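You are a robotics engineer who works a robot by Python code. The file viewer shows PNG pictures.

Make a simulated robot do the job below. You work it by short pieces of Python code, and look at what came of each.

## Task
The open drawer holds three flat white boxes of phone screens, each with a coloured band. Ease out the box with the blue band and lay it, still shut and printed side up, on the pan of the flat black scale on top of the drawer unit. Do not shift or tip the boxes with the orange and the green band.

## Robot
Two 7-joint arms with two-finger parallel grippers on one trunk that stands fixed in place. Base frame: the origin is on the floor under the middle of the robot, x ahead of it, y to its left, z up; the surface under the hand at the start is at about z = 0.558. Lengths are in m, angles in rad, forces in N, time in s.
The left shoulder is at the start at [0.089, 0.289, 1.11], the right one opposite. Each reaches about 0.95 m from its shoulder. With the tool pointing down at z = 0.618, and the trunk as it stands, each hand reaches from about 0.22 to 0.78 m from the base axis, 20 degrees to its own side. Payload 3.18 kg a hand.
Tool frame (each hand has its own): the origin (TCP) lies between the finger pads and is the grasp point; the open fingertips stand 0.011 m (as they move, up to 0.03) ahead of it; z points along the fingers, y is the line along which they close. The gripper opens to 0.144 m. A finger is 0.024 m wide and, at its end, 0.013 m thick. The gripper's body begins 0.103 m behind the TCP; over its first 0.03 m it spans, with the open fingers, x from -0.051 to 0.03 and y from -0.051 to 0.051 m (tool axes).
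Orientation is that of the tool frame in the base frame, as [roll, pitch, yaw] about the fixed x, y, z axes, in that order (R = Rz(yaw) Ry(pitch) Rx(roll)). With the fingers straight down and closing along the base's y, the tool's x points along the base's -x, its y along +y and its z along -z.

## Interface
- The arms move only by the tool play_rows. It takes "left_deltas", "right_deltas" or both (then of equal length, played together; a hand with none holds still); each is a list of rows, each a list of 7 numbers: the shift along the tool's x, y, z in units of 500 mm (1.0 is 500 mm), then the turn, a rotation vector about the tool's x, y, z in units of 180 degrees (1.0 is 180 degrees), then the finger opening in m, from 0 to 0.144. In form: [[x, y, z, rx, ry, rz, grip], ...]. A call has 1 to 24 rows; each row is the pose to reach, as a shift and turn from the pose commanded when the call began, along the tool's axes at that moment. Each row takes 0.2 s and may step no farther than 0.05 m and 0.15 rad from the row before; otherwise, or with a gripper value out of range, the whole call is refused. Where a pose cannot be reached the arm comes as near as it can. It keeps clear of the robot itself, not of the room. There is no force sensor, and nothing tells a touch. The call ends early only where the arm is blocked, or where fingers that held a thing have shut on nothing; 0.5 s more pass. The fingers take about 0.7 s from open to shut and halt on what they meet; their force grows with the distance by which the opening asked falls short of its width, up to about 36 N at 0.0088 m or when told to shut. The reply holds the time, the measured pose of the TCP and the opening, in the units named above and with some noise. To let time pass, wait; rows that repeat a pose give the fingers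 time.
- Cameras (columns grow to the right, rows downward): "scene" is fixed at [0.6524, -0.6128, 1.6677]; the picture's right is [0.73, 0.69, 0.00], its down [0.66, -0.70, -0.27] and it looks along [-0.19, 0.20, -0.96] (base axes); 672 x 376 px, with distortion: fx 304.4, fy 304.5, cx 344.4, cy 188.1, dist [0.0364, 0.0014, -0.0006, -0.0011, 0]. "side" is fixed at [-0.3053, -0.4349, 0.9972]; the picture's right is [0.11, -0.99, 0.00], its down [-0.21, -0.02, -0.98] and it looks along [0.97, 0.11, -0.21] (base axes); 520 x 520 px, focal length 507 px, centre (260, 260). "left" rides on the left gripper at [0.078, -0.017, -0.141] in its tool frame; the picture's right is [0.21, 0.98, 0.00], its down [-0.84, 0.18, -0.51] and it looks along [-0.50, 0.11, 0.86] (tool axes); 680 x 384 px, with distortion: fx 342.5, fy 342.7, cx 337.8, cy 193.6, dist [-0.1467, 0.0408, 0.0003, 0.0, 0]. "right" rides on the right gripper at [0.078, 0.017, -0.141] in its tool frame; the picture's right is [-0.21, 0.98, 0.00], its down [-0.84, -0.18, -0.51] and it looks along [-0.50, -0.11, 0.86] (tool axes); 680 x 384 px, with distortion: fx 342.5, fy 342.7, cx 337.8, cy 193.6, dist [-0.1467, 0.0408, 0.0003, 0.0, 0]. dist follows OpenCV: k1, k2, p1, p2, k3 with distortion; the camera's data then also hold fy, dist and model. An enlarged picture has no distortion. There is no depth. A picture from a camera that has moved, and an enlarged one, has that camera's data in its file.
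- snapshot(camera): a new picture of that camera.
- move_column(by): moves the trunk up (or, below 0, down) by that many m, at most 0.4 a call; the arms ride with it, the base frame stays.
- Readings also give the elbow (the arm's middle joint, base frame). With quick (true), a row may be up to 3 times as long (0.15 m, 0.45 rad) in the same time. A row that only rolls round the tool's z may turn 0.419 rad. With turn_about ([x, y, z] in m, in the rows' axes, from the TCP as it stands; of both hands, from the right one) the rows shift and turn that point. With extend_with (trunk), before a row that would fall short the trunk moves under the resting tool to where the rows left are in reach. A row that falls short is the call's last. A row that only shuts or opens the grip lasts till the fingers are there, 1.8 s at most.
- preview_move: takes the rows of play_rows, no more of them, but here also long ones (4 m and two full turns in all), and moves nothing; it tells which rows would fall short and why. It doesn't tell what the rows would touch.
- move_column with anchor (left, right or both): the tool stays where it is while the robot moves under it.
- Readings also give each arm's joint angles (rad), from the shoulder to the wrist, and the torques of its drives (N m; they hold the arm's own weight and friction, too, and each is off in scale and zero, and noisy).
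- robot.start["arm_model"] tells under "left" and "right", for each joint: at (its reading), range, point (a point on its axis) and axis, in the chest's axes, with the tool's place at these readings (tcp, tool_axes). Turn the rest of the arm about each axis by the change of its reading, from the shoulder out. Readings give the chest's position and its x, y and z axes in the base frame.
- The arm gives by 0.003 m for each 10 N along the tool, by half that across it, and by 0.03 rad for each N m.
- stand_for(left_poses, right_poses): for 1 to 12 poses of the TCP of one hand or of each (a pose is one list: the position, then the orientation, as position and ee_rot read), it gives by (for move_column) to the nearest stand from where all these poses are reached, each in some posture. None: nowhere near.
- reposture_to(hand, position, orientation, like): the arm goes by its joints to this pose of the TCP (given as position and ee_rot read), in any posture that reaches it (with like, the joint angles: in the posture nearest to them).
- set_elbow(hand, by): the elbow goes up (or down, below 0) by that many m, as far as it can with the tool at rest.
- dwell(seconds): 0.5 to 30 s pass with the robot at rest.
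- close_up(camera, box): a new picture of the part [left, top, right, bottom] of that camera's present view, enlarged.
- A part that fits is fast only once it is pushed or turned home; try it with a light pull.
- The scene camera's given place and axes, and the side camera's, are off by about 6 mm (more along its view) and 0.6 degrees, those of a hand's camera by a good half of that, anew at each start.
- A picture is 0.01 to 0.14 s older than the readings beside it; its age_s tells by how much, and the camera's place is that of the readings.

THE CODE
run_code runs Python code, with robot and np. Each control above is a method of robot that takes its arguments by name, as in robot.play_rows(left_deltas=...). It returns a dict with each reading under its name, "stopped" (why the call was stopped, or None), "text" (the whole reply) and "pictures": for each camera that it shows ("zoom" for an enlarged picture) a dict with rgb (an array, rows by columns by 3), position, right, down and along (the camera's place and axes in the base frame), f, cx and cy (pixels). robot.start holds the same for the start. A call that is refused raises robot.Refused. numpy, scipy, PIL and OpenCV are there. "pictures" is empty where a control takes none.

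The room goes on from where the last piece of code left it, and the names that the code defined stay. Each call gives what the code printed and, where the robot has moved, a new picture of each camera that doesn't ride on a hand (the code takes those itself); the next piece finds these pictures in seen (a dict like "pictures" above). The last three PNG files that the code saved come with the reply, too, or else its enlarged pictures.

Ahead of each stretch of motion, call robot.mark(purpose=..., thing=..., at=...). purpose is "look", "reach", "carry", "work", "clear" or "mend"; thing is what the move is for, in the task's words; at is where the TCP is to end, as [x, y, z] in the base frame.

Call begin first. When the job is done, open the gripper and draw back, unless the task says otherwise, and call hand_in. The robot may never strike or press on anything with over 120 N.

Request:
begin()

```text
The code runs in /workdir/runs/start0.
clock: 0.0
left_position: [0.4154, -0.0467, 1.0011]
left_ee_rot: [-3.14, -0.002, -3.138]
left_gripper_width: 0.144
left_joint angles: [2.054, 0.084, -1.461, 1.778, -1.918, 2.007, -2.082]
left_joint torques: [20.44, 2.08, 10.24, -3.26, -0.03, -0.14, -0.04]
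left_elbow: [0.4396, 0.287, 1.2181]
right_position: [0.3857, -0.5667, 1.0993]
right_ee_rot: [3.141, -0.002, 3.141]
right_gripper_width: 0.1438
right_joint angles: [1.957, -0.124, 1.061, 1.847, 0.058, 2.697, 0.138]
right_joint torques: [17.89, -2.32, -6.87, -1.06, 0.1, -0.1, 0.05]
right_elbow: [0.4428, -0.2703, 1.1985]
trunk travel left (down, up): [-0.193, 0.176]
chest position: [0.069, -0.0005, 1.1138]
chest axes: [[0.9825, 0.0, -0.1865], [0.0, 1.0, 0.0], [0.1865, 0.0, 0.9825]]
at 0 s; pictures: scene, side
```

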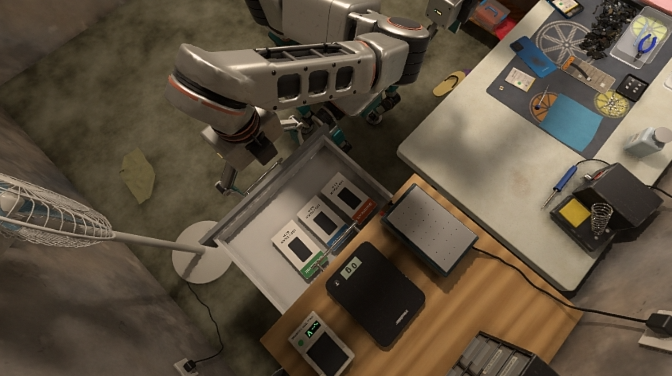

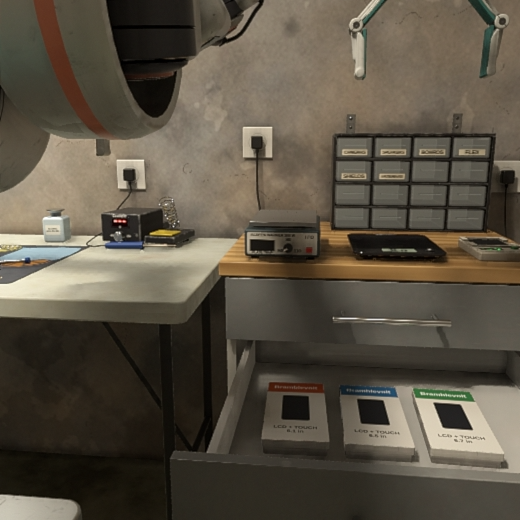

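```python
from PIL import Image
print(robot.start.keys())
print(robot.start['arm_model'])
for k,v in robot.start['pictures'].items():
    print(k,{a:b for a,b in v.items() if a!='rgb'})
a=robot.close_up(camera='scene',box=[240,140,420,320])
b=robot.close_up(camera='side',box=[200,290,520,520])
c=robot.snapshot(camera='right')
for n,r in (('a',a),('b',b),('c',c)):
    for k,v in r['pictures'].items():
        Image.fromarray(v['rgb']).save(n+'.png'); print(n,k,v['rgb'].shape,{a:b for a,b in v.items() if a!='rgb'})
```

```text
dict_keys(['stopped', 'text', 'clock', 'left_position', 'left_ee_rot', 'left_gripper_width', 'left_joint angles', 'left_joint torques', 'left_elbow', 'right_position', 'right_ee_rot', 'right_gripper_width', 'right_joint angles', 'right_joint torques', 'right_elbow', 'trunk travel left (down, up)', 'chest position', 'chest axes', 'pictures', 'arm_model'])
{'left': {'at': [2.05443, 0.08412, -1.46014, 1.77814, -1.91794, 2.00626, -2.08288], 'range': [[-1.15192, 2.96706], [-0.40143, 2.56563], [-2.56563, 2.56563], [0.03491, 2.51327], [-2.86234, 2.86234], [-2.86234, 2.86234], [-3.00197, 3.00197]], 'point': [[0.02, 0.2156, 0.0], [0.02, 0.2886, 0.0], [0.1164, 0.2977, 0.0506], [0.3418, 0.2882, 0.1729], [0.3518, 0.1783, 0.1921], [0.3154, -0.0471, 0.2008], [0.3256, -0.0471, 0.1468]], 'axis': [[0.0, -1.0, 0.0], [-0.4649, 0.0, 0.8854], [-0.8822, -0.084, -0.4633], [0.4703, -0.1101, -0.8756], [0.1595, 0.9865, -0.0383], [0.648, 0.4268, 0.6309], [-0.1855, 0.0011, 0.9826]], 'slides': [False, False, False, False, False, False, False], 'tcp': [0.362, -0.0473, -0.0458], 'tool_axes': [[-0.9826, -0.0027, -0.1855], [-0.0024, 1.0, -0.0016], [0.1855, -0.0011, -0.9826]]}, 'right': {'at': [1.95651, -0.12305, 1.06203, 1.84621, 0.05777, 2.69636, 0.13806], 'range': [[-1.15192, 2.96706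], [-0.40143, 2.56563], [-2.56563, 2.56563], [0.03491, 2.51327], [-2.86234, 2.86234], [-2.86234, 2.86234], [-3.00197, 3.00197]], 'point': [[0.02, -0.2156, 0.0], [0.02, -0.2886, 0.0], [0.1204, -0.2752, 0.0408], [0.3521, -0.271, 0.1513], [0.3435, -0.368, 0.2067], [0.2679, -0.5662, 0.2915], [0.2781, -0.5662, 0.2375]], 'axis': [[0.0, -1.0, 0.0], [0.3762, 0.0, -0.9265], [0.9195, 0.1227, 0.3734], [0.384, -0.4834, -0.7867], [-0.3309, -0.8674, 0.3716], [0.2095, -0.8577, -0.4696], [0.1853, 0.0001, -0.9827]], 'slides': [False, False, False, False, False, False, False], 'tcp': [0.3144, -0.5661, 0.0449], 'tool_axes': [[-0.9827, 0.0003, -0.1853], [0.0002, 1.0, 0.0002], [0.1853, 0.0001, -0.9827]]}}
scene {'position': array([ 0.6524, -0.6128,  1.6677]), 'right': array([0.7252, 0.6886, 0.    ]), 'down': array([ 0.6623, -0.6975, -0.2738]), 'along': array([-0.1885,  0.1986, -0.9618]), 'f': 304.4, 'cx': 344.4, 'cy': 188.1, 'fy': 304.5, 'dist': array([ 0.0364,  0.0014, -0.0006, -0.0011,  0.    ]), 'model': 'radial', 'age_s': 0.018}
right {'position': array([ 0.3092, -0.55  ,  1.2405]), 'right': array([2.089e-01, 9.779e-01, 3.000e-04]), 'down': array([ 0.8428, -0.1802,  0.5071]), 'along': array([ 0.4959, -0.1057, -0.862 ]), 'f': 342.5, 'cx': 337.8, 'cy': 193.6, 'fy': 342.7, 'dist': array([-0.1467,  0.0408,  0.0003,  0.    ,  0.    ]), 'model': 'radial', 'age_s': 0.044}
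left {'position': array([ 0.3372, -0.0639,  1.1431]), 'right': array([-2.115e-01,  9.774e-01, -3.000e-04]), 'down': array([0.8428, 0.1825, 0.5064]), 'along': array([ 0.495 ,  0.1068, -0.8624]), 'f': 342.5, 'cx': 337.8, 'cy': 193.6, 'fy': 342.7, 'dist': array([-0.1467,  0.0408,  0.0003,  0.    ,  0.    ]), 'model': 'radial', 'age_s': 0.044}
side {'position': array([-0.3053, -0.4349,  0.9972]), 'right': array([ 0.1092, -0.994 ,  0.    ]), 'down': array([-0.2083, -0.0229, -0.9778]), 'along': array([ 0.972 ,  0.1067, -0.2095]), 'f': 507.0, 'cx': 260.0, 'cy': 260.0, 'age_s': 0.026}
a zoom (378, 672, 3) {'position': array([ 0.6524, -0.6128,  1.6677]), 'right': array([0.7252, 0.6886, 0.    ]), 'down': array([ 0.6623, -0.6975, -0.2738]), 'along': array([-0.1885,  0.1986, -0.9618]), 'f': 642.0, 'cx': 365.7, 'cy': 101.1, 'age_s': 0.018}
b zoom (520, 520, 3) {'position': array([-0.3053, -0.4349,  0.9972]), 'right': array([ 0.1092, -0.994 ,  0.    ]), 'down': array([-0.2083, -0.0229, -0.9778]), 'along': array([ 0.972 ,  0.1067, -0.2095]), 'f': 823.8, 'cx': 97.5, 'cy': 97.5, 'age_s': 0.026}
c right (384, 680, 3) {'position': array([ 0.3092, -0.55  ,  1.2405]), 'right': array([2.089e-01, 9.779e-01, 3.000e-04]), 'down': array([ 0.8428, -0.1802,  0.5071]), 'along': array([ 0.4959, -0.1057, -0.862 ]), 'f': 342.5, 'cx': 337.8, 'cy': 193.6, 'fy': 342.7, 'dist': array([-0.1467,  0.0408,  0.0003,  0.    ,  0.    ]), 'model': 'radial', 'age_s': 0.044}
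at 0 s; pictures: a.png, b.png, c.png
```

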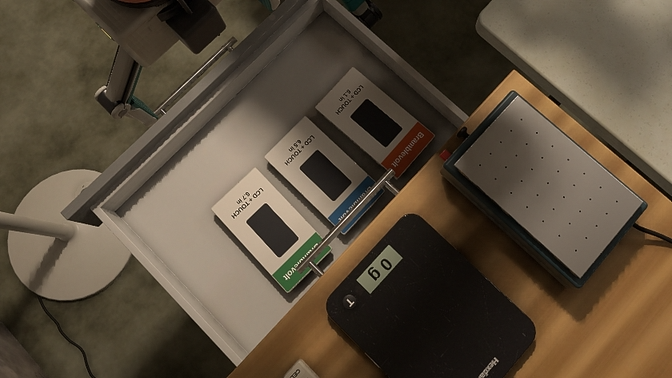

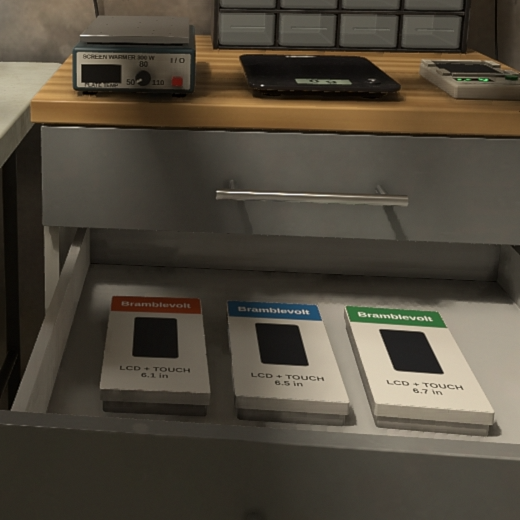

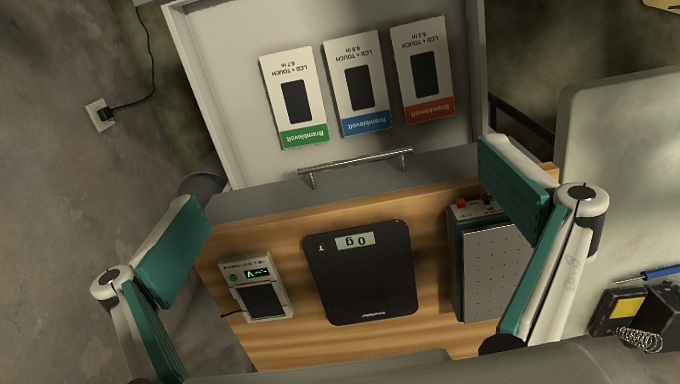

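```python
P={}
def zoom(cam,box,name):
    r=robot.close_up(camera=cam,box=box); v=r['pictures']['zoom']; P[name]=v
    Image.fromarray(v['rgb']).save(name+'.png'); print(name,v['rgb'].shape,{a:b for a,b in v.items() if a!='rgb'}); return v
zoom('side',[325,375,430,480],'s1')
zoom('right',[245,5,475,155],'r1')
zoom('scene',[265,165,385,285],'c1');
```

```text
s1 (520, 520, 3) {'position': array([-0.3053, -0.4349,  0.9972]), 'right': array([ 0.1092, -0.994 ,  0.    ]), 'down': array([-0.2083, -0.0229, -0.9778]), 'along': array([ 0.972 ,  0.1067, -0.2095]), 'f': 2510.7, 'cx': -321.9, 'cy': -569.5, 'age_s': 0.026}
r1 (385, 680, 3) {'position': array([ 0.3092, -0.55  ,  1.2405]), 'right': array([2.089e-01, 9.779e-01, 3.000e-04]), 'down': array([ 0.8428, -0.1802,  0.5071]), 'along': array([ 0.4959, -0.1057, -0.862 ]), 'f': 806.9, 'cx': 282.3, 'cy': 476.0, 'age_s': 0.044}
c1 (378, 672, 3) {'position': array([ 0.6524, -0.6128,  1.6677]), 'right': array([0.7252, 0.6886, 0.    ]), 'down': array([ 0.6623, -0.6975, -0.2738]), 'along': array([-0.1885,  0.1986, -0.9618]), 'f': 960.9, 'cx': 396.6, 'cy': 72.8, 'age_s': 0.018}
at 0 s; pictures: s1.png, r1.png, c1.png
```

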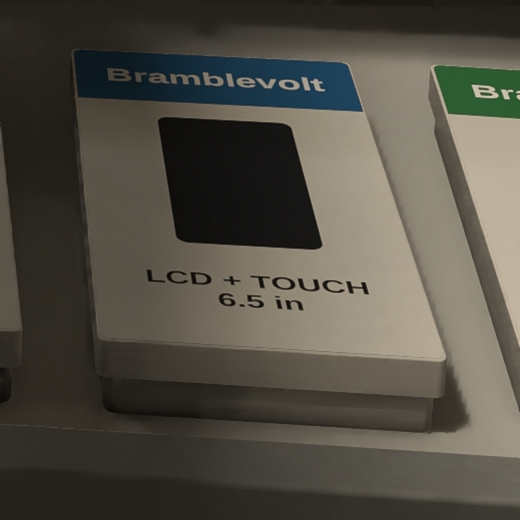

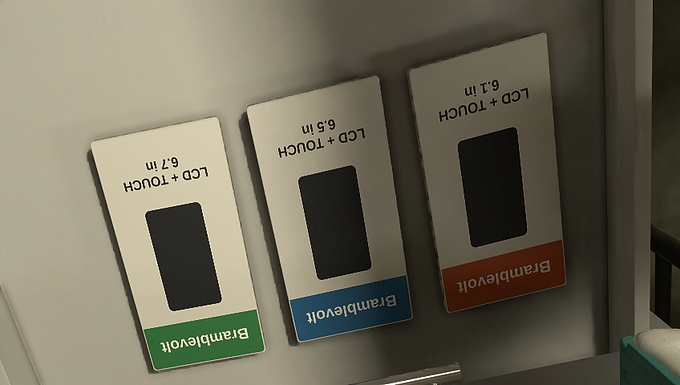

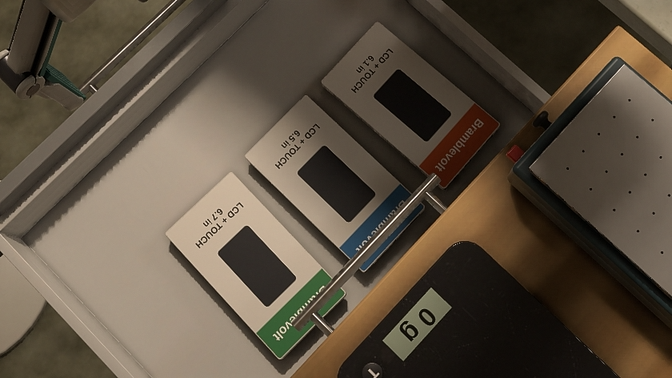

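```python
import cv2
def ray(v,px):
    if 'dist' in v and v.get('dist') is not None:
        K=np.array([[v['f'],0,v['cx']],[0,v.get('fy',v['f']),v['cy']],[0,0,1]])
        x,y=cv2.undistortPoints(np.array([[px]],float),K,np.array(v['dist']))[0,0]
    else:
        x=(px[0]-v['cx'])/v['f']; y=(px[1]-v['cy'])/v['f']
    d=v['along']+x*v['right']+y*v['down']; return np.array(v['position']),d/np.linalg.norm(d)
def tri(*obs):
    A=np.zeros((3,3));b=np.zeros(3);R=[]
    for v,px in obs:
        if isinstance(v,str): v=P[v]
        o,d=ray(v,px);M=np.eye(3)-np.outer(d,d);A+=M;b+=M@o;R.append((o,M))
    p=np.linalg.solve(A,b)
    return p.round(4),[round(float(np.linalg.norm(M@(p-o))),4) for o,M in R]
def onz(v,px,z):
    if isinstance(v,str): v=P[v]
    o,d=ray(v,px); return (o+d*(z-o[2])/d[2]).round(4)
def proj(v,p):
    if isinstance(v,str): v=P[v]
    q=np.array(p)-v['position']; x=q@v['right']/(q@v['along']); y=q@v['down']/(q@v['along'])
    if 'dist' in v:
        k=v['dist'];r2=x*x+y*y;s=1+k[0]*r2+k[1]*r2*r2;x*=s;y*=s
    return np.array([v['cx']+v['f']*x,v['cy']+v['f']*y]).round(1)
cor={'far-left':[('s1',(71,48)),('r1',(413,319))],
'far-right':[('s1',(349,61)),('r1',(297,343)),('c1',(362,273))],
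'near-left':[('s1',(95,339)),('r1',(378,74)),('c1',(307,94))],
'near-right':[('s1',(447,359)),('r1',(246,105)),('c1',(245,156))]}
for k,o in cor.items():
    print(k,tri(*o), tri(*o[:2]), tri(o[0],o[2]) if len(o)>2 else '')
print('green far-left',tri(('s1',(430,65)),('r1',(265,351)),('c1',(348,293))))
zoom('right',[290,200,440,340],'r2')
zoom('side',[335,200,460,290],'s2')
zoom('scene',[310,230,440,360],'c2');
```

```text
far-left (array([ 0.5606, -0.4875,  0.5813]), [0.0023, 0.0023]) (array([ 0.5606, -0.4875,  0.5813]), [0.0023, 0.0023]) 
far-right (array([ 0.567 , -0.5865,  0.5771]), [0.0016, 0.0062, 0.0054]) (array([ 0.5611, -0.5879,  0.5815]), [0.0026, 0.0026]) (array([ 0.57  , -0.5845,  0.5776]), [0.0022, 0.0022])
near-left (array([ 0.3751, -0.4844,  0.5761]), [0.0018, 0.0082, 0.0076]) (array([ 0.3693, -0.4874,  0.5811]), [0.0034, 0.0034]) (array([ 0.3796, -0.4817,  0.5759]), [0.0031, 0.0031])
near-right (array([ 0.3751, -0.5856,  0.5769]), [0.0016, 0.0077, 0.0077]) (array([ 0.3692, -0.5875,  0.5821]), [0.0027, 0.0027]) (array([ 0.3797, -0.5835,  0.5762]), [0.0035, 0.0035])
green far-left (array([ 0.5698, -0.6148,  0.5756]), [0.002, 0.0073, 0.0076])
r2 (385, 680, 3) {'position': array([ 0.3092, -0.55  ,  1.2405]), 'right': array([2.089e-01, 9.779e-01, 3.000e-04]), 'down': array([ 0.8428, -0.1802,  0.5071]), 'along': array([ 0.4959, -0.1057, -0.862 ]), 'f': 904.0, 'cx': 264.4, 'cy': -17.1, 'age_s': 0.044}
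s2 (520, 520, 3) {'position': array([-0.3053, -0.4349,  0.9972]), 'right': array([ 0.1092, -0.994 ,  0.    ]), 'down': array([-0.2083, -0.0229, -0.9778]), 'along': array([ 0.972 ,  0.1067, -0.2095]), 'f': 2109.0, 'cx': -312.0, 'cy': 322.4, 'age_s': 0.026}
c2 (378, 672, 3) {'position': array([ 0.6524, -0.6128,  1.6677]), 'right': array([0.7252, 0.6886, 0.    ]), 'down': array([ 0.6623, -0.6975, -0.2738]), 'along': array([-0.1885,  0.1986, -0.9618]), 'f': 896.1, 'cx': 246.2, 'cy': -122.9, 'age_s': 0.018}
at 0 s; pictures: r2.png, s2.png, c2.png
```

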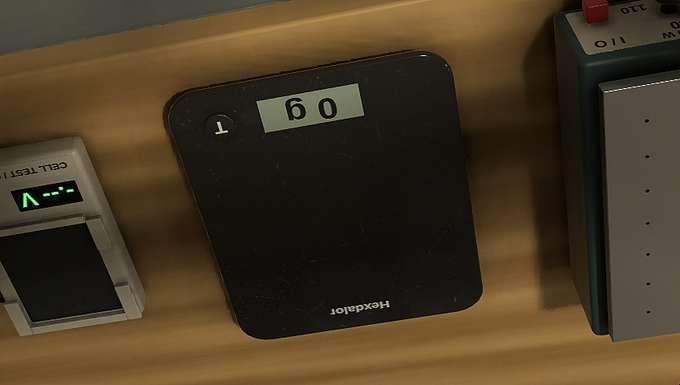

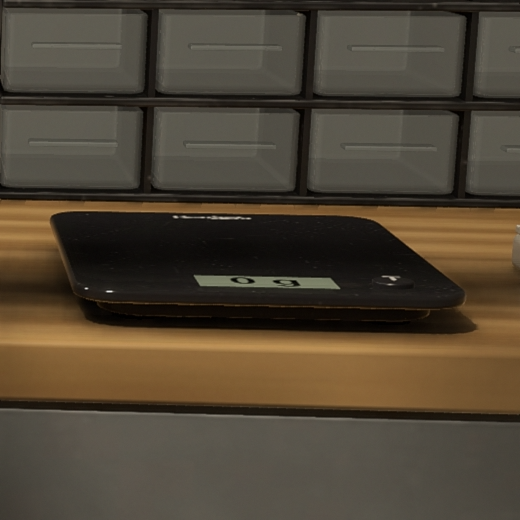

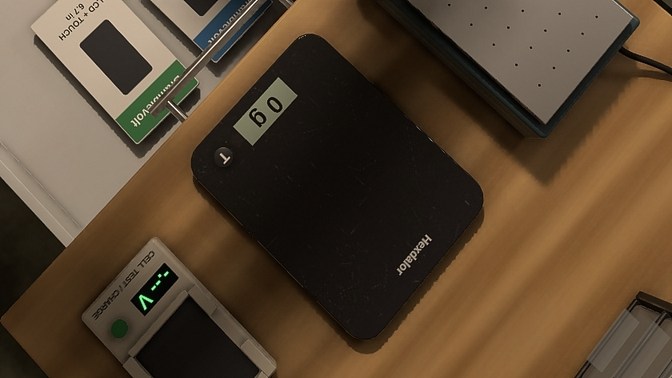

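```python
for n,r in (('a',a),('b',b),('c',c)):
    P[n]=list(r['pictures'].values())[0]
d={'disp near-left':[('s2',(198,285)),('r2',(358,83)),('c2',(279,77))],
'disp near-right':[('s2',(340,289)),('r2',(257,101)),('c2',(233,127))],
'disp far-left':[('s2',(194,275)),('r2',(364,115)),('c2',(297,94))],
'disp far-right':[('s2',(331,278)),('r2',(265,132)),('c2',(252,146))],
'T':[('s2',(392,279)),('r2',(220,127)),('c2',(224,158))],
'logo':[('s2',(212,217)),('r2',(360,308)),('c2',(414,253))],
'handle L':[('b',(217,194)),('c',(412,150)),('a',(392,173))],
'handle R':[('b',(408,201)),('c',(298,172)),('a',(296,270))],
'top corner L':[('b',(31,100)),('a',(514,69))],
}
for k,o in d.items():
    print(k,tri(*o), tri(*o[:2]))
for k,px in dict(nl=(448,47),nr=(163,95),fl=(486,308),fr=(245,345)).items(): print(k,onz('r2',px,0.828))
for k,px in dict(nl=(311,23),nr=(184,163),fl=(493,194),fr=(367,349)).items(): print(k,onz('c2',px,0.826))
zoom('right',[150,0,520,200],'r3')
zoom('side',[160,330,520,520],'s3')
zoom('scene',[190,110,420,330],'c3');
```

```text
disp near-left (array([ 0.6376, -0.5597,  0.8141]), [0.0023, 0.0052, 0.0049]) (array([ 0.6301, -0.5611,  0.8176]), [0.0018, 0.0018])
disp near-right (array([ 0.6376, -0.6212,  0.8139]), [0.0021, 0.0045, 0.0045]) (array([ 0.6309, -0.6219,  0.8172]), [0.0012, 0.0012])
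disp far-left (array([ 0.6606, -0.5601,  0.8148]), [0.0022, 0.0046, 0.0051]) (array([ 0.6541, -0.5618,  0.8177]), [0.0013, 0.0013])
disp far-right (array([ 0.6617, -0.6215,  0.8142]), [0.0023, 0.0045, 0.0046]) (array([ 0.6544, -0.6222,  0.8176]), [0.0011, 0.0011])
T (array([ 0.6504, -0.6465,  0.8165]), [0.002, 0.0048, 0.0046]) (array([ 0.6433, -0.6468,  0.8199]), [0.0015, 0.0015])
logo (array([ 0.8284, -0.5895,  0.815 ]), [0.0024, 0.0043, 0.0049]) (array([ 0.8198, -0.5908,  0.8181]), [0.0009, 0.0009])
handle L (array([ 0.5665, -0.4709,  0.7015]), [0.0024, 0.0054, 0.0045]) (array([ 0.5594, -0.4726,  0.706 ]), [0.0017, 0.0017])
handle R (array([ 0.5631, -0.6723,  0.7038]), [0.0014, 0.0039, 0.0046]) (array([ 0.5594, -0.6733,  0.7061]), [0.0011, 0.0011])
top corner L (array([ 0.6031, -0.2558,  0.7978]), [0.0029, 0.0029]) (array([ 0.6031, -0.2558,  0.7978]), [0.0029, 0.0029])
nl [ 0.6079 -0.51    0.828 ]
nr [ 0.607  -0.6727  0.828 ]
fl [ 0.8253 -0.508   0.828 ]
fr [ 0.8282 -0.6745  0.828 ]
nl [ 0.6288 -0.5     0.826 ]
nr [ 0.6303 -0.6703  0.826 ]
fl [ 0.8476 -0.5002  0.826 ]
fr [ 0.8488 -0.6706  0.826 ]
r3 (385, 680, 3) {'position': array([ 0.3092, -0.55  ,  1.2405]), 'right': array([2.089e-01, 9.779e-01, 3.000e-04]), 'down': array([ 0.8428, -0.1802,  0.5071]), 'along': array([ 0.4959, -0.1057, -0.862 ]), 'f': 575.4, 'cx': 345.4, 'cy': 364.8, 'age_s': 0.044}
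s3 (520, 520, 3) {'position': array([-0.3053, -0.4349,  0.9972]), 'right': array([ 0.1092, -0.994 ,  0.    ]), 'down': array([-0.2083, -0.0229, -0.9778]), 'along': array([ 0.972 ,  0.1067, -0.2095]), 'f': 732.3, 'cx': 144.4, 'cy': 144.4, 'age_s': 0.026}
c3 (378, 672, 3) {'position': array([ 0.6524, -0.6128,  1.6677]), 'right': array([0.7252, 0.6886, 0.    ]), 'down': array([ 0.6623, -0.6975, -0.2738]), 'along': array([-0.1885,  0.1986, -0.9618]), 'f': 526.2, 'cx': 402.7, 'cy': 134.3, 'age_s': 0.018}
at 0 s; pictures: r3.png, s3.png, c3.png
```

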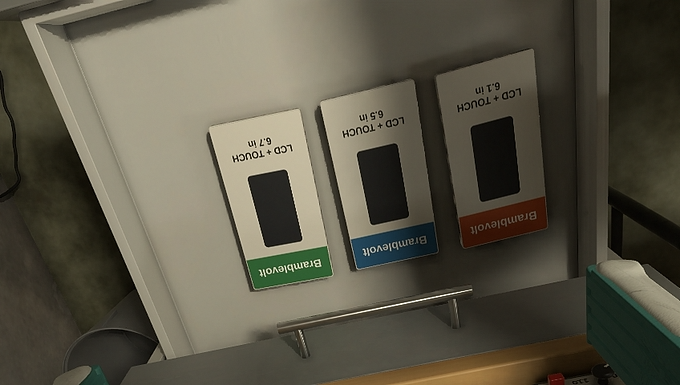

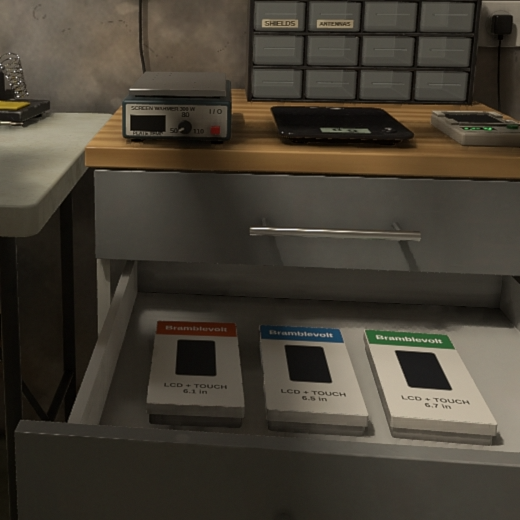

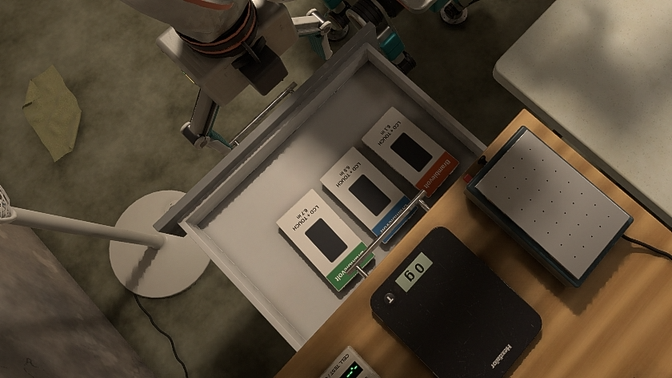

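```python
from scipy.spatial.transform import Rotation as Rot
def Rm(e): return Rot.from_euler('xyz',e).as_matrix()
Rdown=np.diag([-1.,1,-1])
def Rp(pitch,yaw=0): # fingers lean forward (+x) by pitch
    return Rot.from_euler('z',yaw).as_matrix()@Rot.from_euler('y',-pitch).as_matrix()@Rdown
def eul(R): return Rot.from_matrix(R).as_euler('xyz')
def rows_from(p0,R0,poses):
    out=[]
    for p,R,g in poses:
        out.append(list((R0.T@(np.array(p)-p0))/0.5)+list(Rot.from_matrix(R0.T@R).as_rotvec()/np.pi)+[g])
    return [[float(x) for x in r] for r in out]
p0=np.array(robot.start['right_position']);R0=Rm(robot.start['right_ee_rot'])
for pit in (0,0.15,0.3):
    R=Rp(pit); print(pit,R[:,2])
    poses=[([0.45,-0.537,0.70],R,0.11),([0.46,-0.537,0.585],R,0.11),([0.42,-0.537,0.64],R,0.1),([0.42,-0.54,0.88],R,0.1),([0.74,-0.587,0.88],R,0.1),([0.74,-0.587,0.843],R,0.1),([0.72,-0.587,0.93],R,0.1)]
    print(robot.preview_move(right_deltas=rows_from(p0,R0,poses))['text'])
    print(robot.stand_for(right_poses=[list(p)+list(eul(R)) for p,R,g in poses])['text'])
zoom('side',[335,430,425,475],'s4')
zoom('side',[335,0,520,100],'s5')
l=robot.snapshot(camera='left'); P['l']=l['pictures']['left']; Image.fromarray(P['l']['rgb']).save('l.png')
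```

```text
0 [ 0.  0. -1.]
right hand would fall short: row 1, 2, 3, 4, 5, 6, 7 (row 1: the arm would meet the robot's body; short by 0.186 m and 0.0 rad; another posture of the arm reaches the last pose; with extend_with the robot looks for a place from which the rows are in reach)
by: None
0.15 [ 0.14943813  0.         -0.98877108]
right hand would fall short: row 1, 2, 3, 4 (row 1: the arm would meet the robot's body; short by 0.185 m and 0.07 rad; another posture of the arm reaches the last pose; with extend_with the robot looks for a place from which the rows are in reach)
by: -0.1
0.3 [ 0.29552021  0.         -0.95533649]
right hand would fall short: row 1, 2, 3, 4 (row 1: the arm would meet the robot's body; short by 0.179 m and 0.14 rad; another posture of the arm reaches the last pose; with extend_with the robot looks for a place from which the rows are in reach)
by: -0.1
s4 (520, 520, 3) {'position': array([-0.3053, -0.4349,  0.9972]), 'right': array([ 0.1092, -0.994 ,  0.    ]), 'down': array([-0.2083, -0.0229, -0.9778]), 'along': array([ 0.972 ,  0.1067, -0.2095]), 'f': 2929.2, 'cx': -433.3, 'cy': -852.2, 'age_s': 0.026}
s5 (520, 520, 3) {'position': array([-0.3053, -0.4349,  0.9972]), 'right': array([ 0.1092, -0.994 ,  0.    ]), 'down': array([-0.2083, -0.0229, -0.9778]), 'along': array([ 0.972 ,  0.1067, -0.2095]), 'f': 1425.0, 'cx': -210.8, 'cy': 730.8, 'age_s': 0.026}
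at 0 s; pictures: scene, side, s4.png, s5.png, l.png
```

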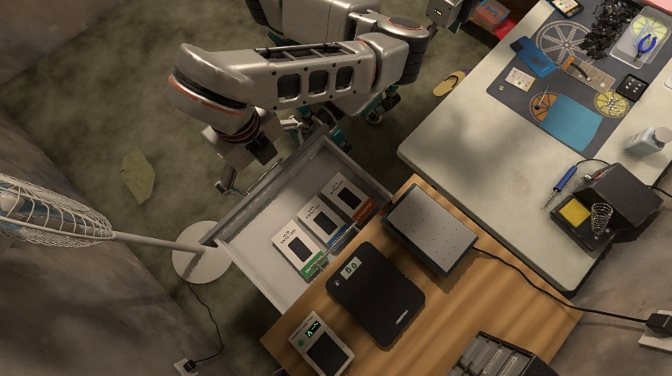

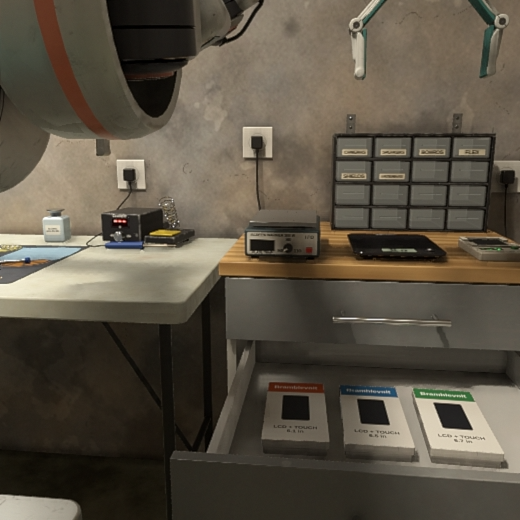

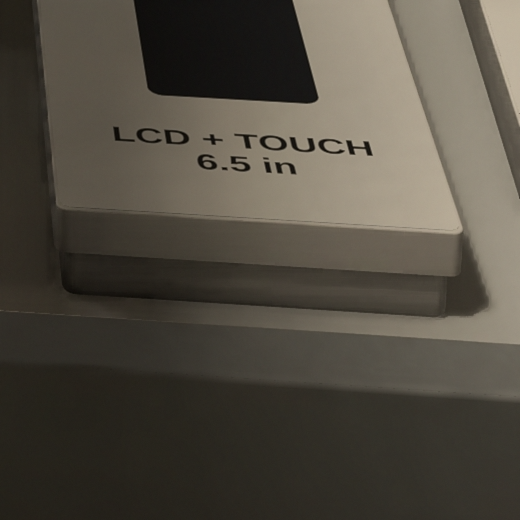

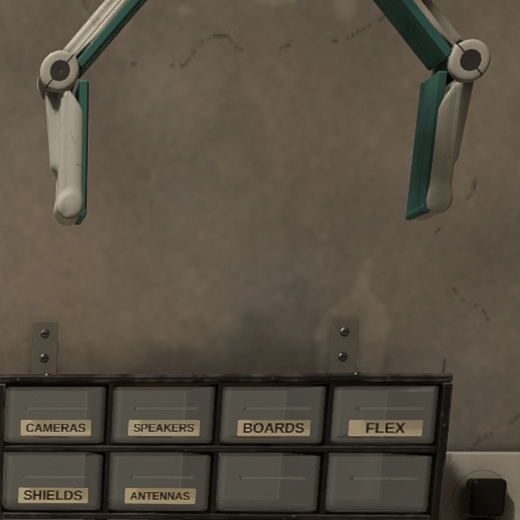

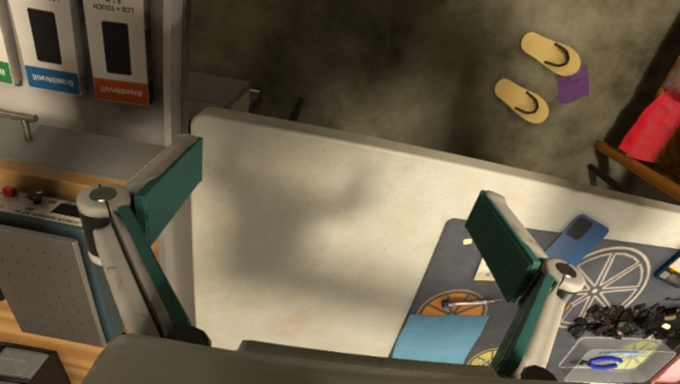

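```python
AM=robot.start['arm_model']['right']
q0=np.array(AM['at']);rng=np.array(AM['range'])
cp=np.array(robot.start['chest position']);cR=np.array(robot.start['chest axes']).T
def fk(q,cp=cp,cR=cR,full=False):
    R=np.eye(3);t=np.zeros(3);pts=[]
    for i in range(7):
        a=np.array(AM['axis'][i]);a=a/np.linalg.norm(a);p=np.array(AM['point'][i])
        pts.append(cp+cR@(R@p+t))
        Ri=Rot.from_rotvec(a*(q[i]-q0[i])).as_matrix();ti=p-Ri@p
        t=R@ti+t;R=R@Ri
    p=cp+cR@(R@np.array(AM['tcp'])+t);RR=cR@R@np.array(AM['tool_axes']).T
    return (p,RR,np.array(pts)) if full else (p,RR)
print(fk(q0,full=True))
from scipy.optimize import least_squares
def ik(p,R,qi,cp=cp,cR=cR,w=0.002):
    def f(q):
        a,b=fk(q,cp,cR); return np.r_[a-p,0.3*Rot.from_matrix(b@R.T).as_rotvec(),w*(q-qi)]
    s=least_squares(f,np.clip(qi,rng[:,0]+1e-3,rng[:,1]-1e-3),bounds=(rng[:,0],rng[:,1]))
    return s.x,np.linalg.norm(s.fun[:6])
q=q0.copy()
np.set_printoptions(precision=3,suppress=True,linewidth=160)
for s in np.linspace(0,1,11):
    p=p0+(np.array([0.46,-0.537,0.585])-p0)*s
    q,e=ik(p,Rp(0.15*s),q); print(p,q,round(e,4),fk(q,full=True)[2][3])
```

```text
(array([ 0.38627185, -0.5666    ,  1.09927865]), array([[-1.0000612e+00,  2.3380000e-04, -1.2163000e-03],
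       [ 3.0000000e-04,  1.0000000e+00,  1.0000000e-04],
       [ 1.2163000e-03,  1.5920000e-04, -1.0000612e+00]]), array([[ 0.08865  , -0.2161   ,  1.11007  ],
       [ 0.08865  , -0.2891   ,  1.11007  ],
       [ 0.1949022, -0.2757   ,  1.1314314],
       [ 0.4431557, -0.2715   ,  1.1967856],
       [ 0.4450383, -0.3685   ,  1.25282  ],
       [ 0.3865765, -0.5667   ,  1.3502354],
       [ 0.386527 , -0.5667   ,  1.2952781]]))
[ 0.386 -0.567  1.099] [ 1.957 -0.123  1.062  1.848  0.059  2.695  0.137] 0.0 [ 0.443 -0.272  1.197]
[ 0.393 -0.564  1.048] [ 1.822 -0.132  1.075  1.936  0.169  2.712  0.11 ] 0.0 [ 0.451 -0.268  1.148]
[ 0.401 -0.561  0.996] [ 1.685 -0.144  1.098  2.004  0.278  2.746  0.093] 0.0 [ 0.453 -0.264  1.098]
[ 0.408 -0.558  0.945] [ 1.545 -0.158  1.123  2.049  0.388  2.797  0.086] 0.0 [ 0.447 -0.259  1.046]
[ 0.415 -0.555  0.894] [ 1.398 -0.173  1.142  2.073  0.503  2.862  0.093] 0.0 [ 0.433 -0.254  0.994]
[ 0.423 -0.552  0.842] [ 1.254 -0.191  1.157  2.073  0.688  2.862  0.188] 0.0 [ 0.412 -0.248  0.946]
[ 0.43  -0.549  0.791] [ 1.09  -0.198  1.141  2.051  0.897  2.862  0.32 ] 0.0 [ 0.381 -0.245  0.896]
[ 0.438 -0.546  0.739] [ 0.893 -0.179  1.071  2.006  1.148  2.862  0.508] 0.0 [ 0.335 -0.251  0.843]
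[ 0.445 -0.543  0.688] [ 0.704 -0.143  0.98   1.939  1.542  2.7    0.861] 0.0 [ 0.284 -0.263  0.802]
[ 0.453 -0.54   0.636] [ 0.668 -0.18   1.024  1.85   1.849  2.369  1.146] 0.0 [ 0.271 -0.25   0.796]
[ 0.46  -0.537  0.585] [ 0.656 -0.207  1.082  1.741  2.041  2.105  1.315] 0.0 [ 0.265 -0.241  0.794]
at 0 s; pictures: none, as the robot has not moved
```

```python
for pit in (0,0.1,0.2,0.3,0.4):
    R=Rp(pit)
    print(pit,[robot.stand_for(right_poses=[list(p)+list(eul(R))])['text'] for p in ([0.45,-0.537,0.70],[0.46,-0.537,0.585],[0.42,-0.54,0.88],[0.74,-0.587,0.88],[0.74,-0.587,0.843])])
rs=np.random.default_rng(0)
def family(p,R,n=120):
    S=[]
    for i in range(n):
        q,e=ik(np.array(p),R,rs.uniform(rng[:,0],rng[:,1]),w=1e-4)
        if e<5e-4 and all(np.abs(q-s).max()>0.25 for s in S): S.append(q)
    S.sort(key=lambda q:(np.sign(q[5]),q[2]))
    for q in S: print('  ',q,fk(q,full=True)[2][3])
    return S
for p in ([0.46,-0.537,0.585],[0.42,-0.54,0.88],[0.74,-0.587,0.843]):
    print(p); family(p,Rp(0.2))
```

```text
0 ['by: 0.0', 'by: 0.0', 'by: 0.0', 'by: None', 'by: -0.1']
0.1 ['by: 0.0', 'by: 0.0', 'by: 0.0', 'by: -0.1', 'by: -0.1']
0.2 ['by: 0.0', 'by: 0.0', 'by: 0.0', 'by: -0.1', 'by: -0.1']
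0.3 ['by: 0.0', 'by: 0.0', 'by: 0.0', 'by: -0.1', 'by: -0.1']
0.4 ['by: 0.0', 'by: 0.0', 'by: 0.0', 'by: -0.1', 'by: -0.1']
[0.46, -0.537, 0.585]
   [ 1.85   1.246 -2.565  1.768  1.299 -0.609  0.946] [ 0.223 -0.629  1.096]
   [ 1.586  1.326 -2.214  1.768  1.321 -0.733  0.89 ] [ 0.196 -0.636  1.072]
   [ 1.344  1.356 -1.922  1.768  1.328 -0.805  0.863] [ 0.182 -0.639  1.058]
   [ 1.095  1.367 -1.631  1.768  1.331 -0.865  0.842] [ 0.17  -0.639  1.044]
   [ 0.679  1.351 -1.144  1.768  1.333 -0.965  0.809] [ 0.151 -0.638  1.022]
   [ 0.363  1.295 -0.753  1.768  1.331 -1.072  0.777] [ 0.132 -0.634  0.996]
   [ 0.158  1.199 -0.455  1.768  1.324 -1.2    0.739] [ 0.112 -0.623  0.964]
   [-1.101  2.566 -0.226  1.768 -0.9   -0.255 -2.715] [ 0.387 -0.493  1.165]
   [-1.071  2.427 -0.118  1.768 -0.337 -0.139  2.825] [ 0.358 -0.53   1.164]
   [ 0.007  0.906 -0.048  1.768  1.282 -1.522  0.638] [ 0.079 -0.575  0.883]
   [-1.061  2.342 -0.048  1.768  0.376 -0.138  2.036] [ 0.338 -0.551  1.16 ]
   [-1.059  2.284  0.002  1.768  0.736 -0.174  1.646] [ 0.325 -0.564  1.156]
   [-1.096  2.088  0.21   1.768  1.188 -0.374  1.121] [ 0.275 -0.602  1.133]
   [ 0.064  0.515  0.272  1.768  1.171 -1.89   0.472] [ 0.08  -0.476  0.796]
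   [ 0.176  0.254  0.484  1.768  1.029 -2.08   0.3  ] [ 0.112 -0.395  0.761]
   [ 0.342  0.014  0.725  1.768  0.799 -2.169  0.041] [ 0.168 -0.315  0.754]
   [ 0.505 -0.135  0.933  1.768  0.566 -2.144 -0.213] [ 0.22  -0.265  0.77 ]
   [ 0.808 -0.282  1.297  1.768  0.165 -1.969 -0.649] [ 0.304 -0.217  0.824]
   [ 1.613 -0.111  2.246  1.768 -0.684 -1.174 -1.628] [ 0.446 -0.273  1.038]
   [ 1.851  0.154  2.566  1.768 -0.925 -0.771 -1.999] [ 0.447 -0.362  1.117]
   [ 1.671  1.308 -2.321  1.768 -2.186  0.702 -2.601] [ 0.203 -0.635  1.079]
   [ 1.17   1.365 -1.717  1.768 -2.255  0.848 -2.738] [ 0.173 -0.639  1.048]
   [ 0.728  1.355 -1.202  1.768 -2.313  0.952 -2.834] [ 0.153 -0.638  1.025]
   [ 0.243  1.25  -0.587  1.768 -2.431  1.136 -3.002] [ 0.122 -0.629  0.981]
   [-1.06   2.322 -0.03   1.768 -2.693  0.148 -1.338] [ 0.334 -0.556  1.159]
   [ 0.007  0.796  0.051  1.768 -2.861  1.633  2.76 ] [ 0.074 -0.55   0.855]
   [-1.068  2.182  0.101  1.768 -2.219  0.271 -1.995] [ 0.299 -0.585  1.146]
   [-1.15   2.     0.34   1.768 -2.128  0.476 -2.356] [ 0.252 -0.616  1.119]
   [0.137 0.33  0.42  1.768 2.862 2.032 2.142] [ 0.1   -0.419  0.769]
   [ 0.717 -0.252  1.19   1.768  2.062  2.032  1.258] [ 0.281 -0.227  0.805]
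   [ 0.947 -0.307  1.459  1.768  1.959  1.864  1.129] [ 0.337 -0.209  0.854]
   [ 1.336 -0.264  1.912  1.768  1.856  1.509  0.974] [ 0.412 -0.223  0.953]
   [ 1.66  -0.071  2.307  1.768  1.811  1.105  0.85 ] [ 0.45  -0.286  1.054]
   [1.851 0.154 2.566 1.768 1.817 0.771 0.741] [ 0.447 -0.362  1.117]
[0.42, -0.54, 0.88]
   [ 2.385  1.785 -2.061  2.189  2.068 -1.9    1.037] [ 0.056 -0.651  1.069]
   [ 1.969  1.758 -1.705  2.189  2.047 -1.773  0.985] [ 0.053 -0.653  1.098]
   [ 1.614  1.759 -1.396  2.189  2.036 -1.678  0.948] [ 0.052 -0.652  1.121]
   [ 1.33   1.776 -1.152  2.189  2.028 -1.597  0.916] [ 0.052 -0.651  1.141]
   [ 0.902  1.845 -0.81   2.189  2.021 -1.431  0.85 ] [ 0.055 -0.646  1.182]
   [ 0.615  1.952 -0.622  2.189  2.026 -1.245  0.772] [ 0.063 -0.634  1.229]
   [-0.005  2.566 -0.564  2.189  2.596 -0.43  -0.028] [ 0.171 -0.501  1.396]
   [ 0.095  2.434 -0.531  2.189  2.315 -0.571  0.28 ] [ 0.14  -0.538  1.373]
   [-0.135  1.193  0.627  2.189  2.171 -2.284  1.213] [ 0.076 -0.634  0.991]
   [-0.388  1.289  0.791  2.189  2.106 -2.073  1.111] [ 0.064 -0.645  1.031]
   [-0.735  1.354  1.063  2.189  2.069 -1.908  1.04 ] [ 0.057 -0.65   1.067]
   [ 1.454 -0.246  1.258  2.189 -0.167 -2.62  -0.716] [ 0.435 -0.229  1.011]
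   [-1.146  1.383  1.413  2.189  2.048 -1.78   0.988] [ 0.053 -0.652  1.096]
   [ 1.687 -0.294  1.46   2.188 -0.617 -2.17  -1.105] [ 0.445 -0.213  1.088]
   [ 2.091 -0.269  1.811  2.188 -1.088 -1.586 -1.436] [ 0.43  -0.222  1.22 ]
   [ 2.32  -0.19   2.007  2.188 -1.321 -1.267 -1.542] [ 0.403 -0.248  1.292]
   [ 2.137  1.764 -1.851  2.188 -2.231  1.82   3.002] [ 0.054 -0.652  1.087]
   [-0.005  2.566 -0.564  2.188 -0.762  0.431  2.895] [ 0.171 -0.501  1.396]
   [ 0.016  1.1    0.556  2.189 -2.847  2.5    2.508] [ 0.089 -0.621  0.957]
   [-0.576  1.331  0.934  2.189 -2.354  1.973  2.914] [ 0.059 -0.649  1.052]
   [ 1.379 -0.219  1.194  2.189  0.647  2.862  0.079] [ 0.429 -0.238  0.987]
   [ 1.503 -0.26   1.3    2.189  0.875  2.506  0.338] [ 0.439 -0.225  1.027]
   [ 1.763 -0.3    1.526  2.189  1.041  2.052  0.575] [ 0.446 -0.211  1.113]
   [ 2.34  -0.18   2.024  2.189  1.115  1.239  0.908] [ 0.4   -0.251  1.298]
   [ 2.515 -0.08   2.168  2.189  1.075  0.983  1.034] [ 0.366 -0.286  1.348]
   [2.708 0.074 2.318 2.189 0.941 0.688 1.253] [ 0.316 -0.339  1.392]
   [2.967 0.356 2.493 2.188 0.193 0.364 2.055] [ 0.23  -0.434  1.414]
[0.74, -0.587, 0.843]
   [ 2.069  0.697 -2.557  0.778  2.711 -1.24   0.157] [ 0.373 -0.51   1.174]
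   [ 1.952  0.785 -2.161  0.778  2.406 -1.374  0.291] [ 0.363 -0.528  1.146]
   [ 1.822  0.825 -1.816  0.778  2.192 -1.501  0.373] [ 0.358 -0.536  1.12 ]
   [ 1.701  0.832 -1.515  0.778  2.027 -1.615  0.426] [ 0.356 -0.537  1.096]
   [ 1.547  0.805 -1.125  0.778  1.822 -1.769  0.473] [ 0.358 -0.532  1.066]
   [ 1.403  0.724 -0.687  0.778  1.576 -1.946  0.495] [ 0.365 -0.515  1.033]
   [ 1.304  0.498 -0.003  0.778  1.064 -2.175  0.411] [ 0.39  -0.463  0.998]
   [-1.042  2.486  0.443  0.778  2.841 -1.199  0.098] [ 0.378 -0.5    1.183]
   [ 1.359  0.3    0.504  0.778  0.506 -2.182  0.192] [ 0.416 -0.411  1.002]
   [ 1.448  0.192  0.837  0.778  0.076 -2.082 -0.004] [ 0.431 -0.381  1.022]
   [-1.146  2.381  0.85   0.778  2.498 -1.327  0.252] [ 0.366 -0.523  1.156]
   [ 1.543  0.128  1.114  0.778 -0.288 -1.954 -0.16 ] [ 0.441 -0.364  1.047]
   [ 1.661  0.091  1.416  0.778 -0.676 -1.791 -0.302] [ 0.447 -0.353  1.08 ]
   [ 2.071  0.275  2.566  0.778 -2.163 -1.204 -0.385] [ 0.426 -0.404  1.192]
   [ 2.071  0.695 -2.566  0.777 -1.107  1.238  2.611] [ 0.373 -0.509  1.175]
   [ 1.774  0.83  -1.695  0.777 -1.925  1.547  2.629] [ 0.357 -0.537  1.11 ]
   [ 1.61   0.822 -1.289  0.778 -2.271  1.704  2.559] [ 0.357 -0.535  1.079]
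   [ 1.512  0.792 -1.028  0.778 -2.503  1.808  2.49 ] [ 0.359 -0.529  1.059]
   [ 1.414  0.733 -0.723  0.778 -2.796  1.931  2.384] [ 0.364 -0.517  1.036]
   [ 1.31   0.556 -0.156  0.778  2.862  2.138  2.111] [ 0.383 -0.477  1.003]
   [-1.009  2.566  0.209  0.777 -0.678  1.147  2.503] [ 0.387 -0.482  1.194]
   [1.342 0.334 0.413 0.778 2.21  2.196 1.833] [ 0.411 -0.42   0.999]
   [1.493 0.157 0.975 0.778 1.689 2.023 1.71 ] [ 0.436 -0.372  1.034]
   [1.668 0.09  1.435 0.778 1.334 1.781 1.724] [ 0.447 -0.353  1.082]
   [1.846 0.106 1.877 0.778 0.99  1.529 1.813] [ 0.447 -0.357  1.132]
   [1.947 0.153 2.147 0.778 0.754 1.384 1.902] [ 0.441 -0.37   1.16 ]
   [2.063 0.263 2.531 0.778 0.356 1.216 2.076] [ 0.427 -0.401  1.19 ]
at 0 s; pictures: scene, side
```

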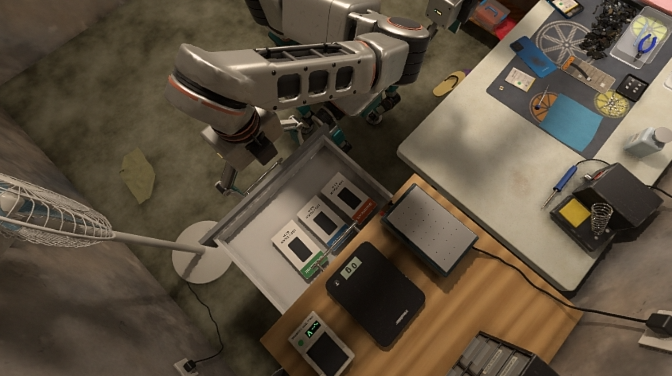

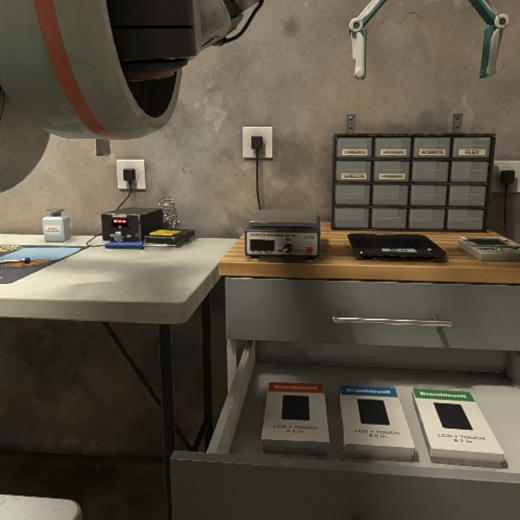

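```python
for pit in (0.15,0.3):
  for via in ([0.50,-0.56,0.92],[0.48,-0.65,0.9],[0.55,-0.6,0.95]):
    R=Rp(pit)
    poses=[(via,R,0.11),([0.47,-0.56,0.80],R,0.11),([0.45,-0.537,0.70],R,0.11),([0.46,-0.537,0.585],R,0.11),([0.42,-0.537,0.64],R,0.1),([0.42,-0.54,0.88],R,0.1),([0.74,-0.587,0.88],R,0.1),([0.745,-0.587,0.843],R,0.1)]
    print(pit,via,robot.preview_move(right_deltas=rows_from(p0,R0,poses))['text'])
for tgt in ([0.44,-0.54,0.82],[0.445,-0.537,0.72]):
    q1,e=ik(np.array(tgt),Rp(0.2),np.array([2.3,0.05,2.35,2.05,1.4,0.85,0.9]))
    print(tgt,q1,e)
    for s in np.linspace(0,1,9):
        p,R,pts=fk(q0+(q1-q0)*s,full=True); print('  ',p,R[:,2],R[:,1],pts[3])
print('fan base',onz(robot.start['pictures']['scene'],(200,252),0.02))
print('drawer front TL',tri(('s3',(17,421)),('c3',(377,35))), tri(('s3',(15,434)),('c3',(370,24))))
```

```text
0.15 [0.5, -0.56, 0.92] right hand would fall short: row 2, 3, 4, 5, 6, 7 (row 2: the arm would meet the robot's body; short by 0.069 m and 0.0 rad; another posture of the arm reaches the last pose; with extend_with the robot looks for a place from which the rows are in reach)
0.15 [0.48, -0.65, 0.9] right hand would fall short: row 2, 3, 4, 5, 6, 7 (row 2: the arm would meet the robot's body; short by 0.037 m and 0.0 rad; another posture of the arm reaches the last pose; with extend_with the robot looks for a place from which the rows are in reach)
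0.15 [0.55, -0.6, 0.95] right hand would fall short: row 2, 3, 4, 5, 6, 7 (row 2: the arm would meet the robot's body; short by 0.05 m and 0.0 rad; another posture of the arm reaches the last pose; with extend_with the robot looks for a place from which the rows are in reach)
0.3 [0.5, -0.56, 0.92] right hand would fall short: row 2, 3, 4, 5, 6, 7 (row 2: the arm would meet the robot's body; short by 0.077 m and 0.0 rad; another posture of the arm reaches the last pose; with extend_with the robot looks for a place from which the rows are in reach)
0.3 [0.48, -0.65, 0.9] right hand would fall short: row 2, 3, 4, 5, 6, 7, 8 (row 2: the arm would meet the robot's body; short by 0.042 m and 0.0 rad; another posture of the arm reaches the last pose; with extend_with the robot looks for a place from which the rows are in reach)
0.3 [0.55, -0.6, 0.95] right hand would fall short: row 2, 3, 4, 5, 6, 7 (row 2: the arm would meet the robot's body; short by 0.053 m and 0.0 rad; another posture of the arm reaches the last pose; with extend_with the robot looks for a place from which the rows are in reach)
[0.44, -0.54, 0.82] [ 2.398 -0.012  2.275  2.13   1.26   0.896  0.984] 7.116113666136892e-06
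   [ 0.386 -0.567  1.099] [-0.001  0.    -1.   ] [0. 1. 0.] [ 0.443 -0.272  1.197]
   [ 0.371 -0.574  1.064] [-0.006  0.076 -0.997] [-0.056  0.996  0.076] [ 0.439 -0.279  1.212]
   [ 0.363 -0.582  1.025] [-0.     0.118 -0.993] [-0.106  0.987  0.118] [ 0.435 -0.285  1.227]
   [ 0.363 -0.586  0.985] [ 0.019  0.135 -0.991] [-0.144  0.981  0.131] [ 0.43  -0.291  1.242]
   [ 0.371 -0.588  0.944] [ 0.05  0.13 -0.99] [-0.162  0.979  0.121] [ 0.424 -0.296  1.256]
   [ 0.384 -0.584  0.906] [ 0.09   0.111 -0.99 ] [-0.157  0.983  0.096] [ 0.417 -0.3    1.27 ]
   [ 0.402 -0.575  0.871] [ 0.133  0.08  -0.988] [-0.127  0.99   0.064] [ 0.41  -0.303  1.284]
   [ 0.422 -0.56   0.842] [ 0.171  0.043 -0.984] [-0.073  0.997  0.03 ] [ 0.402 -0.306  1.298]
   [ 0.44 -0.54  0.82] [ 0.199 -0.    -0.98 ] [-0.  1.  0.] [ 0.393 -0.308  1.311]
[0.445, -0.537, 0.72] [2.177 0.075 2.408 2.042 1.57  0.834 0.805] 9.88441823301762e-06
   [ 0.386 -0.567  1.099] [-0.001  0.    -1.   ] [0. 1. 0.] [ 0.443 -0.272  1.197]
   [ 0.377 -0.58   1.051] [-0.011  0.078 -0.997] [-0.096  0.992  0.079] [ 0.442 -0.283  1.202]
   [ 0.375 -0.591  0.999] [-0.002  0.122 -0.993] [-0.176  0.977  0.12 ] [ 0.441 -0.293  1.207]
   [ 0.379 -0.598  0.945] [ 0.025  0.137 -0.99 ] [-0.232  0.964  0.128] [ 0.439 -0.302  1.211]
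   [ 0.389 -0.6    0.891] [ 0.068  0.131 -0.989] [-0.256  0.961  0.11 ] [ 0.438 -0.311  1.216]
   [ 0.404 -0.595  0.84 ] [ 0.119  0.11  -0.987] [-0.243  0.967  0.079] [ 0.436 -0.319  1.22 ]
   [ 0.421 -0.583  0.794] [ 0.165  0.078 -0.983] [-0.193  0.98   0.045] [ 0.433 -0.326  1.225]
   [ 0.435 -0.564  0.753] [ 0.195  0.039 -0.98 ] [-0.109  0.994  0.018] [ 0.431 -0.332  1.23 ]
   [ 0.445 -0.537  0.72 ] [ 0.199 -0.    -0.98 ] [-0.  1.  0.] [ 0.428 -0.337  1.236]
fan base [ 0.02  -1.049  0.02 ]
drawer front TL (array([ 0.252, -0.268,  0.626]), [0.0057, 0.0057]) (array([ 0.226, -0.268,  0.633]), [0.0003, 0.0003])
at 0 s; pictures: scene, side
```

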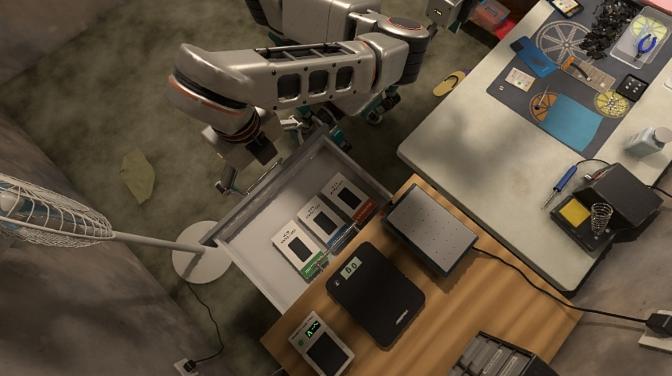

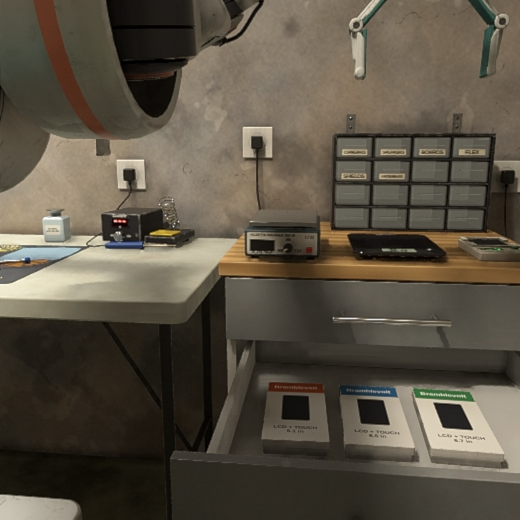

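```python
RG=Rp(0.2)
tgt=np.array([0.435,-0.537,0.76])
q1,e=ik(tgt,RG,np.array([2.3,0.08,2.38,2.08,1.45,0.8,0.88])); print(q1,e,fk(q1,full=True)[2][3])
robot.mark(purpose='reach',thing='box with the blue band',at=[0.462,-0.537,0.586])
r=robot.reposture_to(hand='right',position=[float(x) for x in tgt],orientation=[float(x) for x in eul(RG)],like=[float(x) for x in q1])
print(r['text'])
def snap(cam,name):
    s=robot.snapshot(camera=cam); P[name]=s['pictures'][cam]; Image.fromarray(P[name]['rgb']).save(name+'.png'); return s
s=snap('right','h1')
pc=np.array(r['right_position']);Rc=Rm(r['right_ee_rot'])
poses=[([0.455,-0.537,0.63],RG,0.11),([0.462,-0.537,0.585],RG,0.11),([0.42,-0.537,0.64],RG,0.1),([0.42,-0.54,0.86],RG,0.1),([0.74,-0.587,0.88],RG,0.1),([0.745,-0.587,0.843],RG,0.1),([0.72,-0.587,0.93],RG,0.1)]
print(robot.preview_move(right_deltas=rows_from(pc,Rc,poses))['text'])
```

```text
[2.305 0.079 2.38  2.111 1.473 0.798 0.842] 2.7313150294734874e-06 [ 0.409 -0.339  1.278]
Traceback (most recent call last):
  File "code9", line 5, in <module>
    r=robot.reposture_to(hand='right',position=[float(x) for x in tgt],orientation=[float(x) for x in eul(RG)],like=[float(x) for x in q1])
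Refused: it found no way there; nothing moved
at 0 s; pictures: scene, side
```

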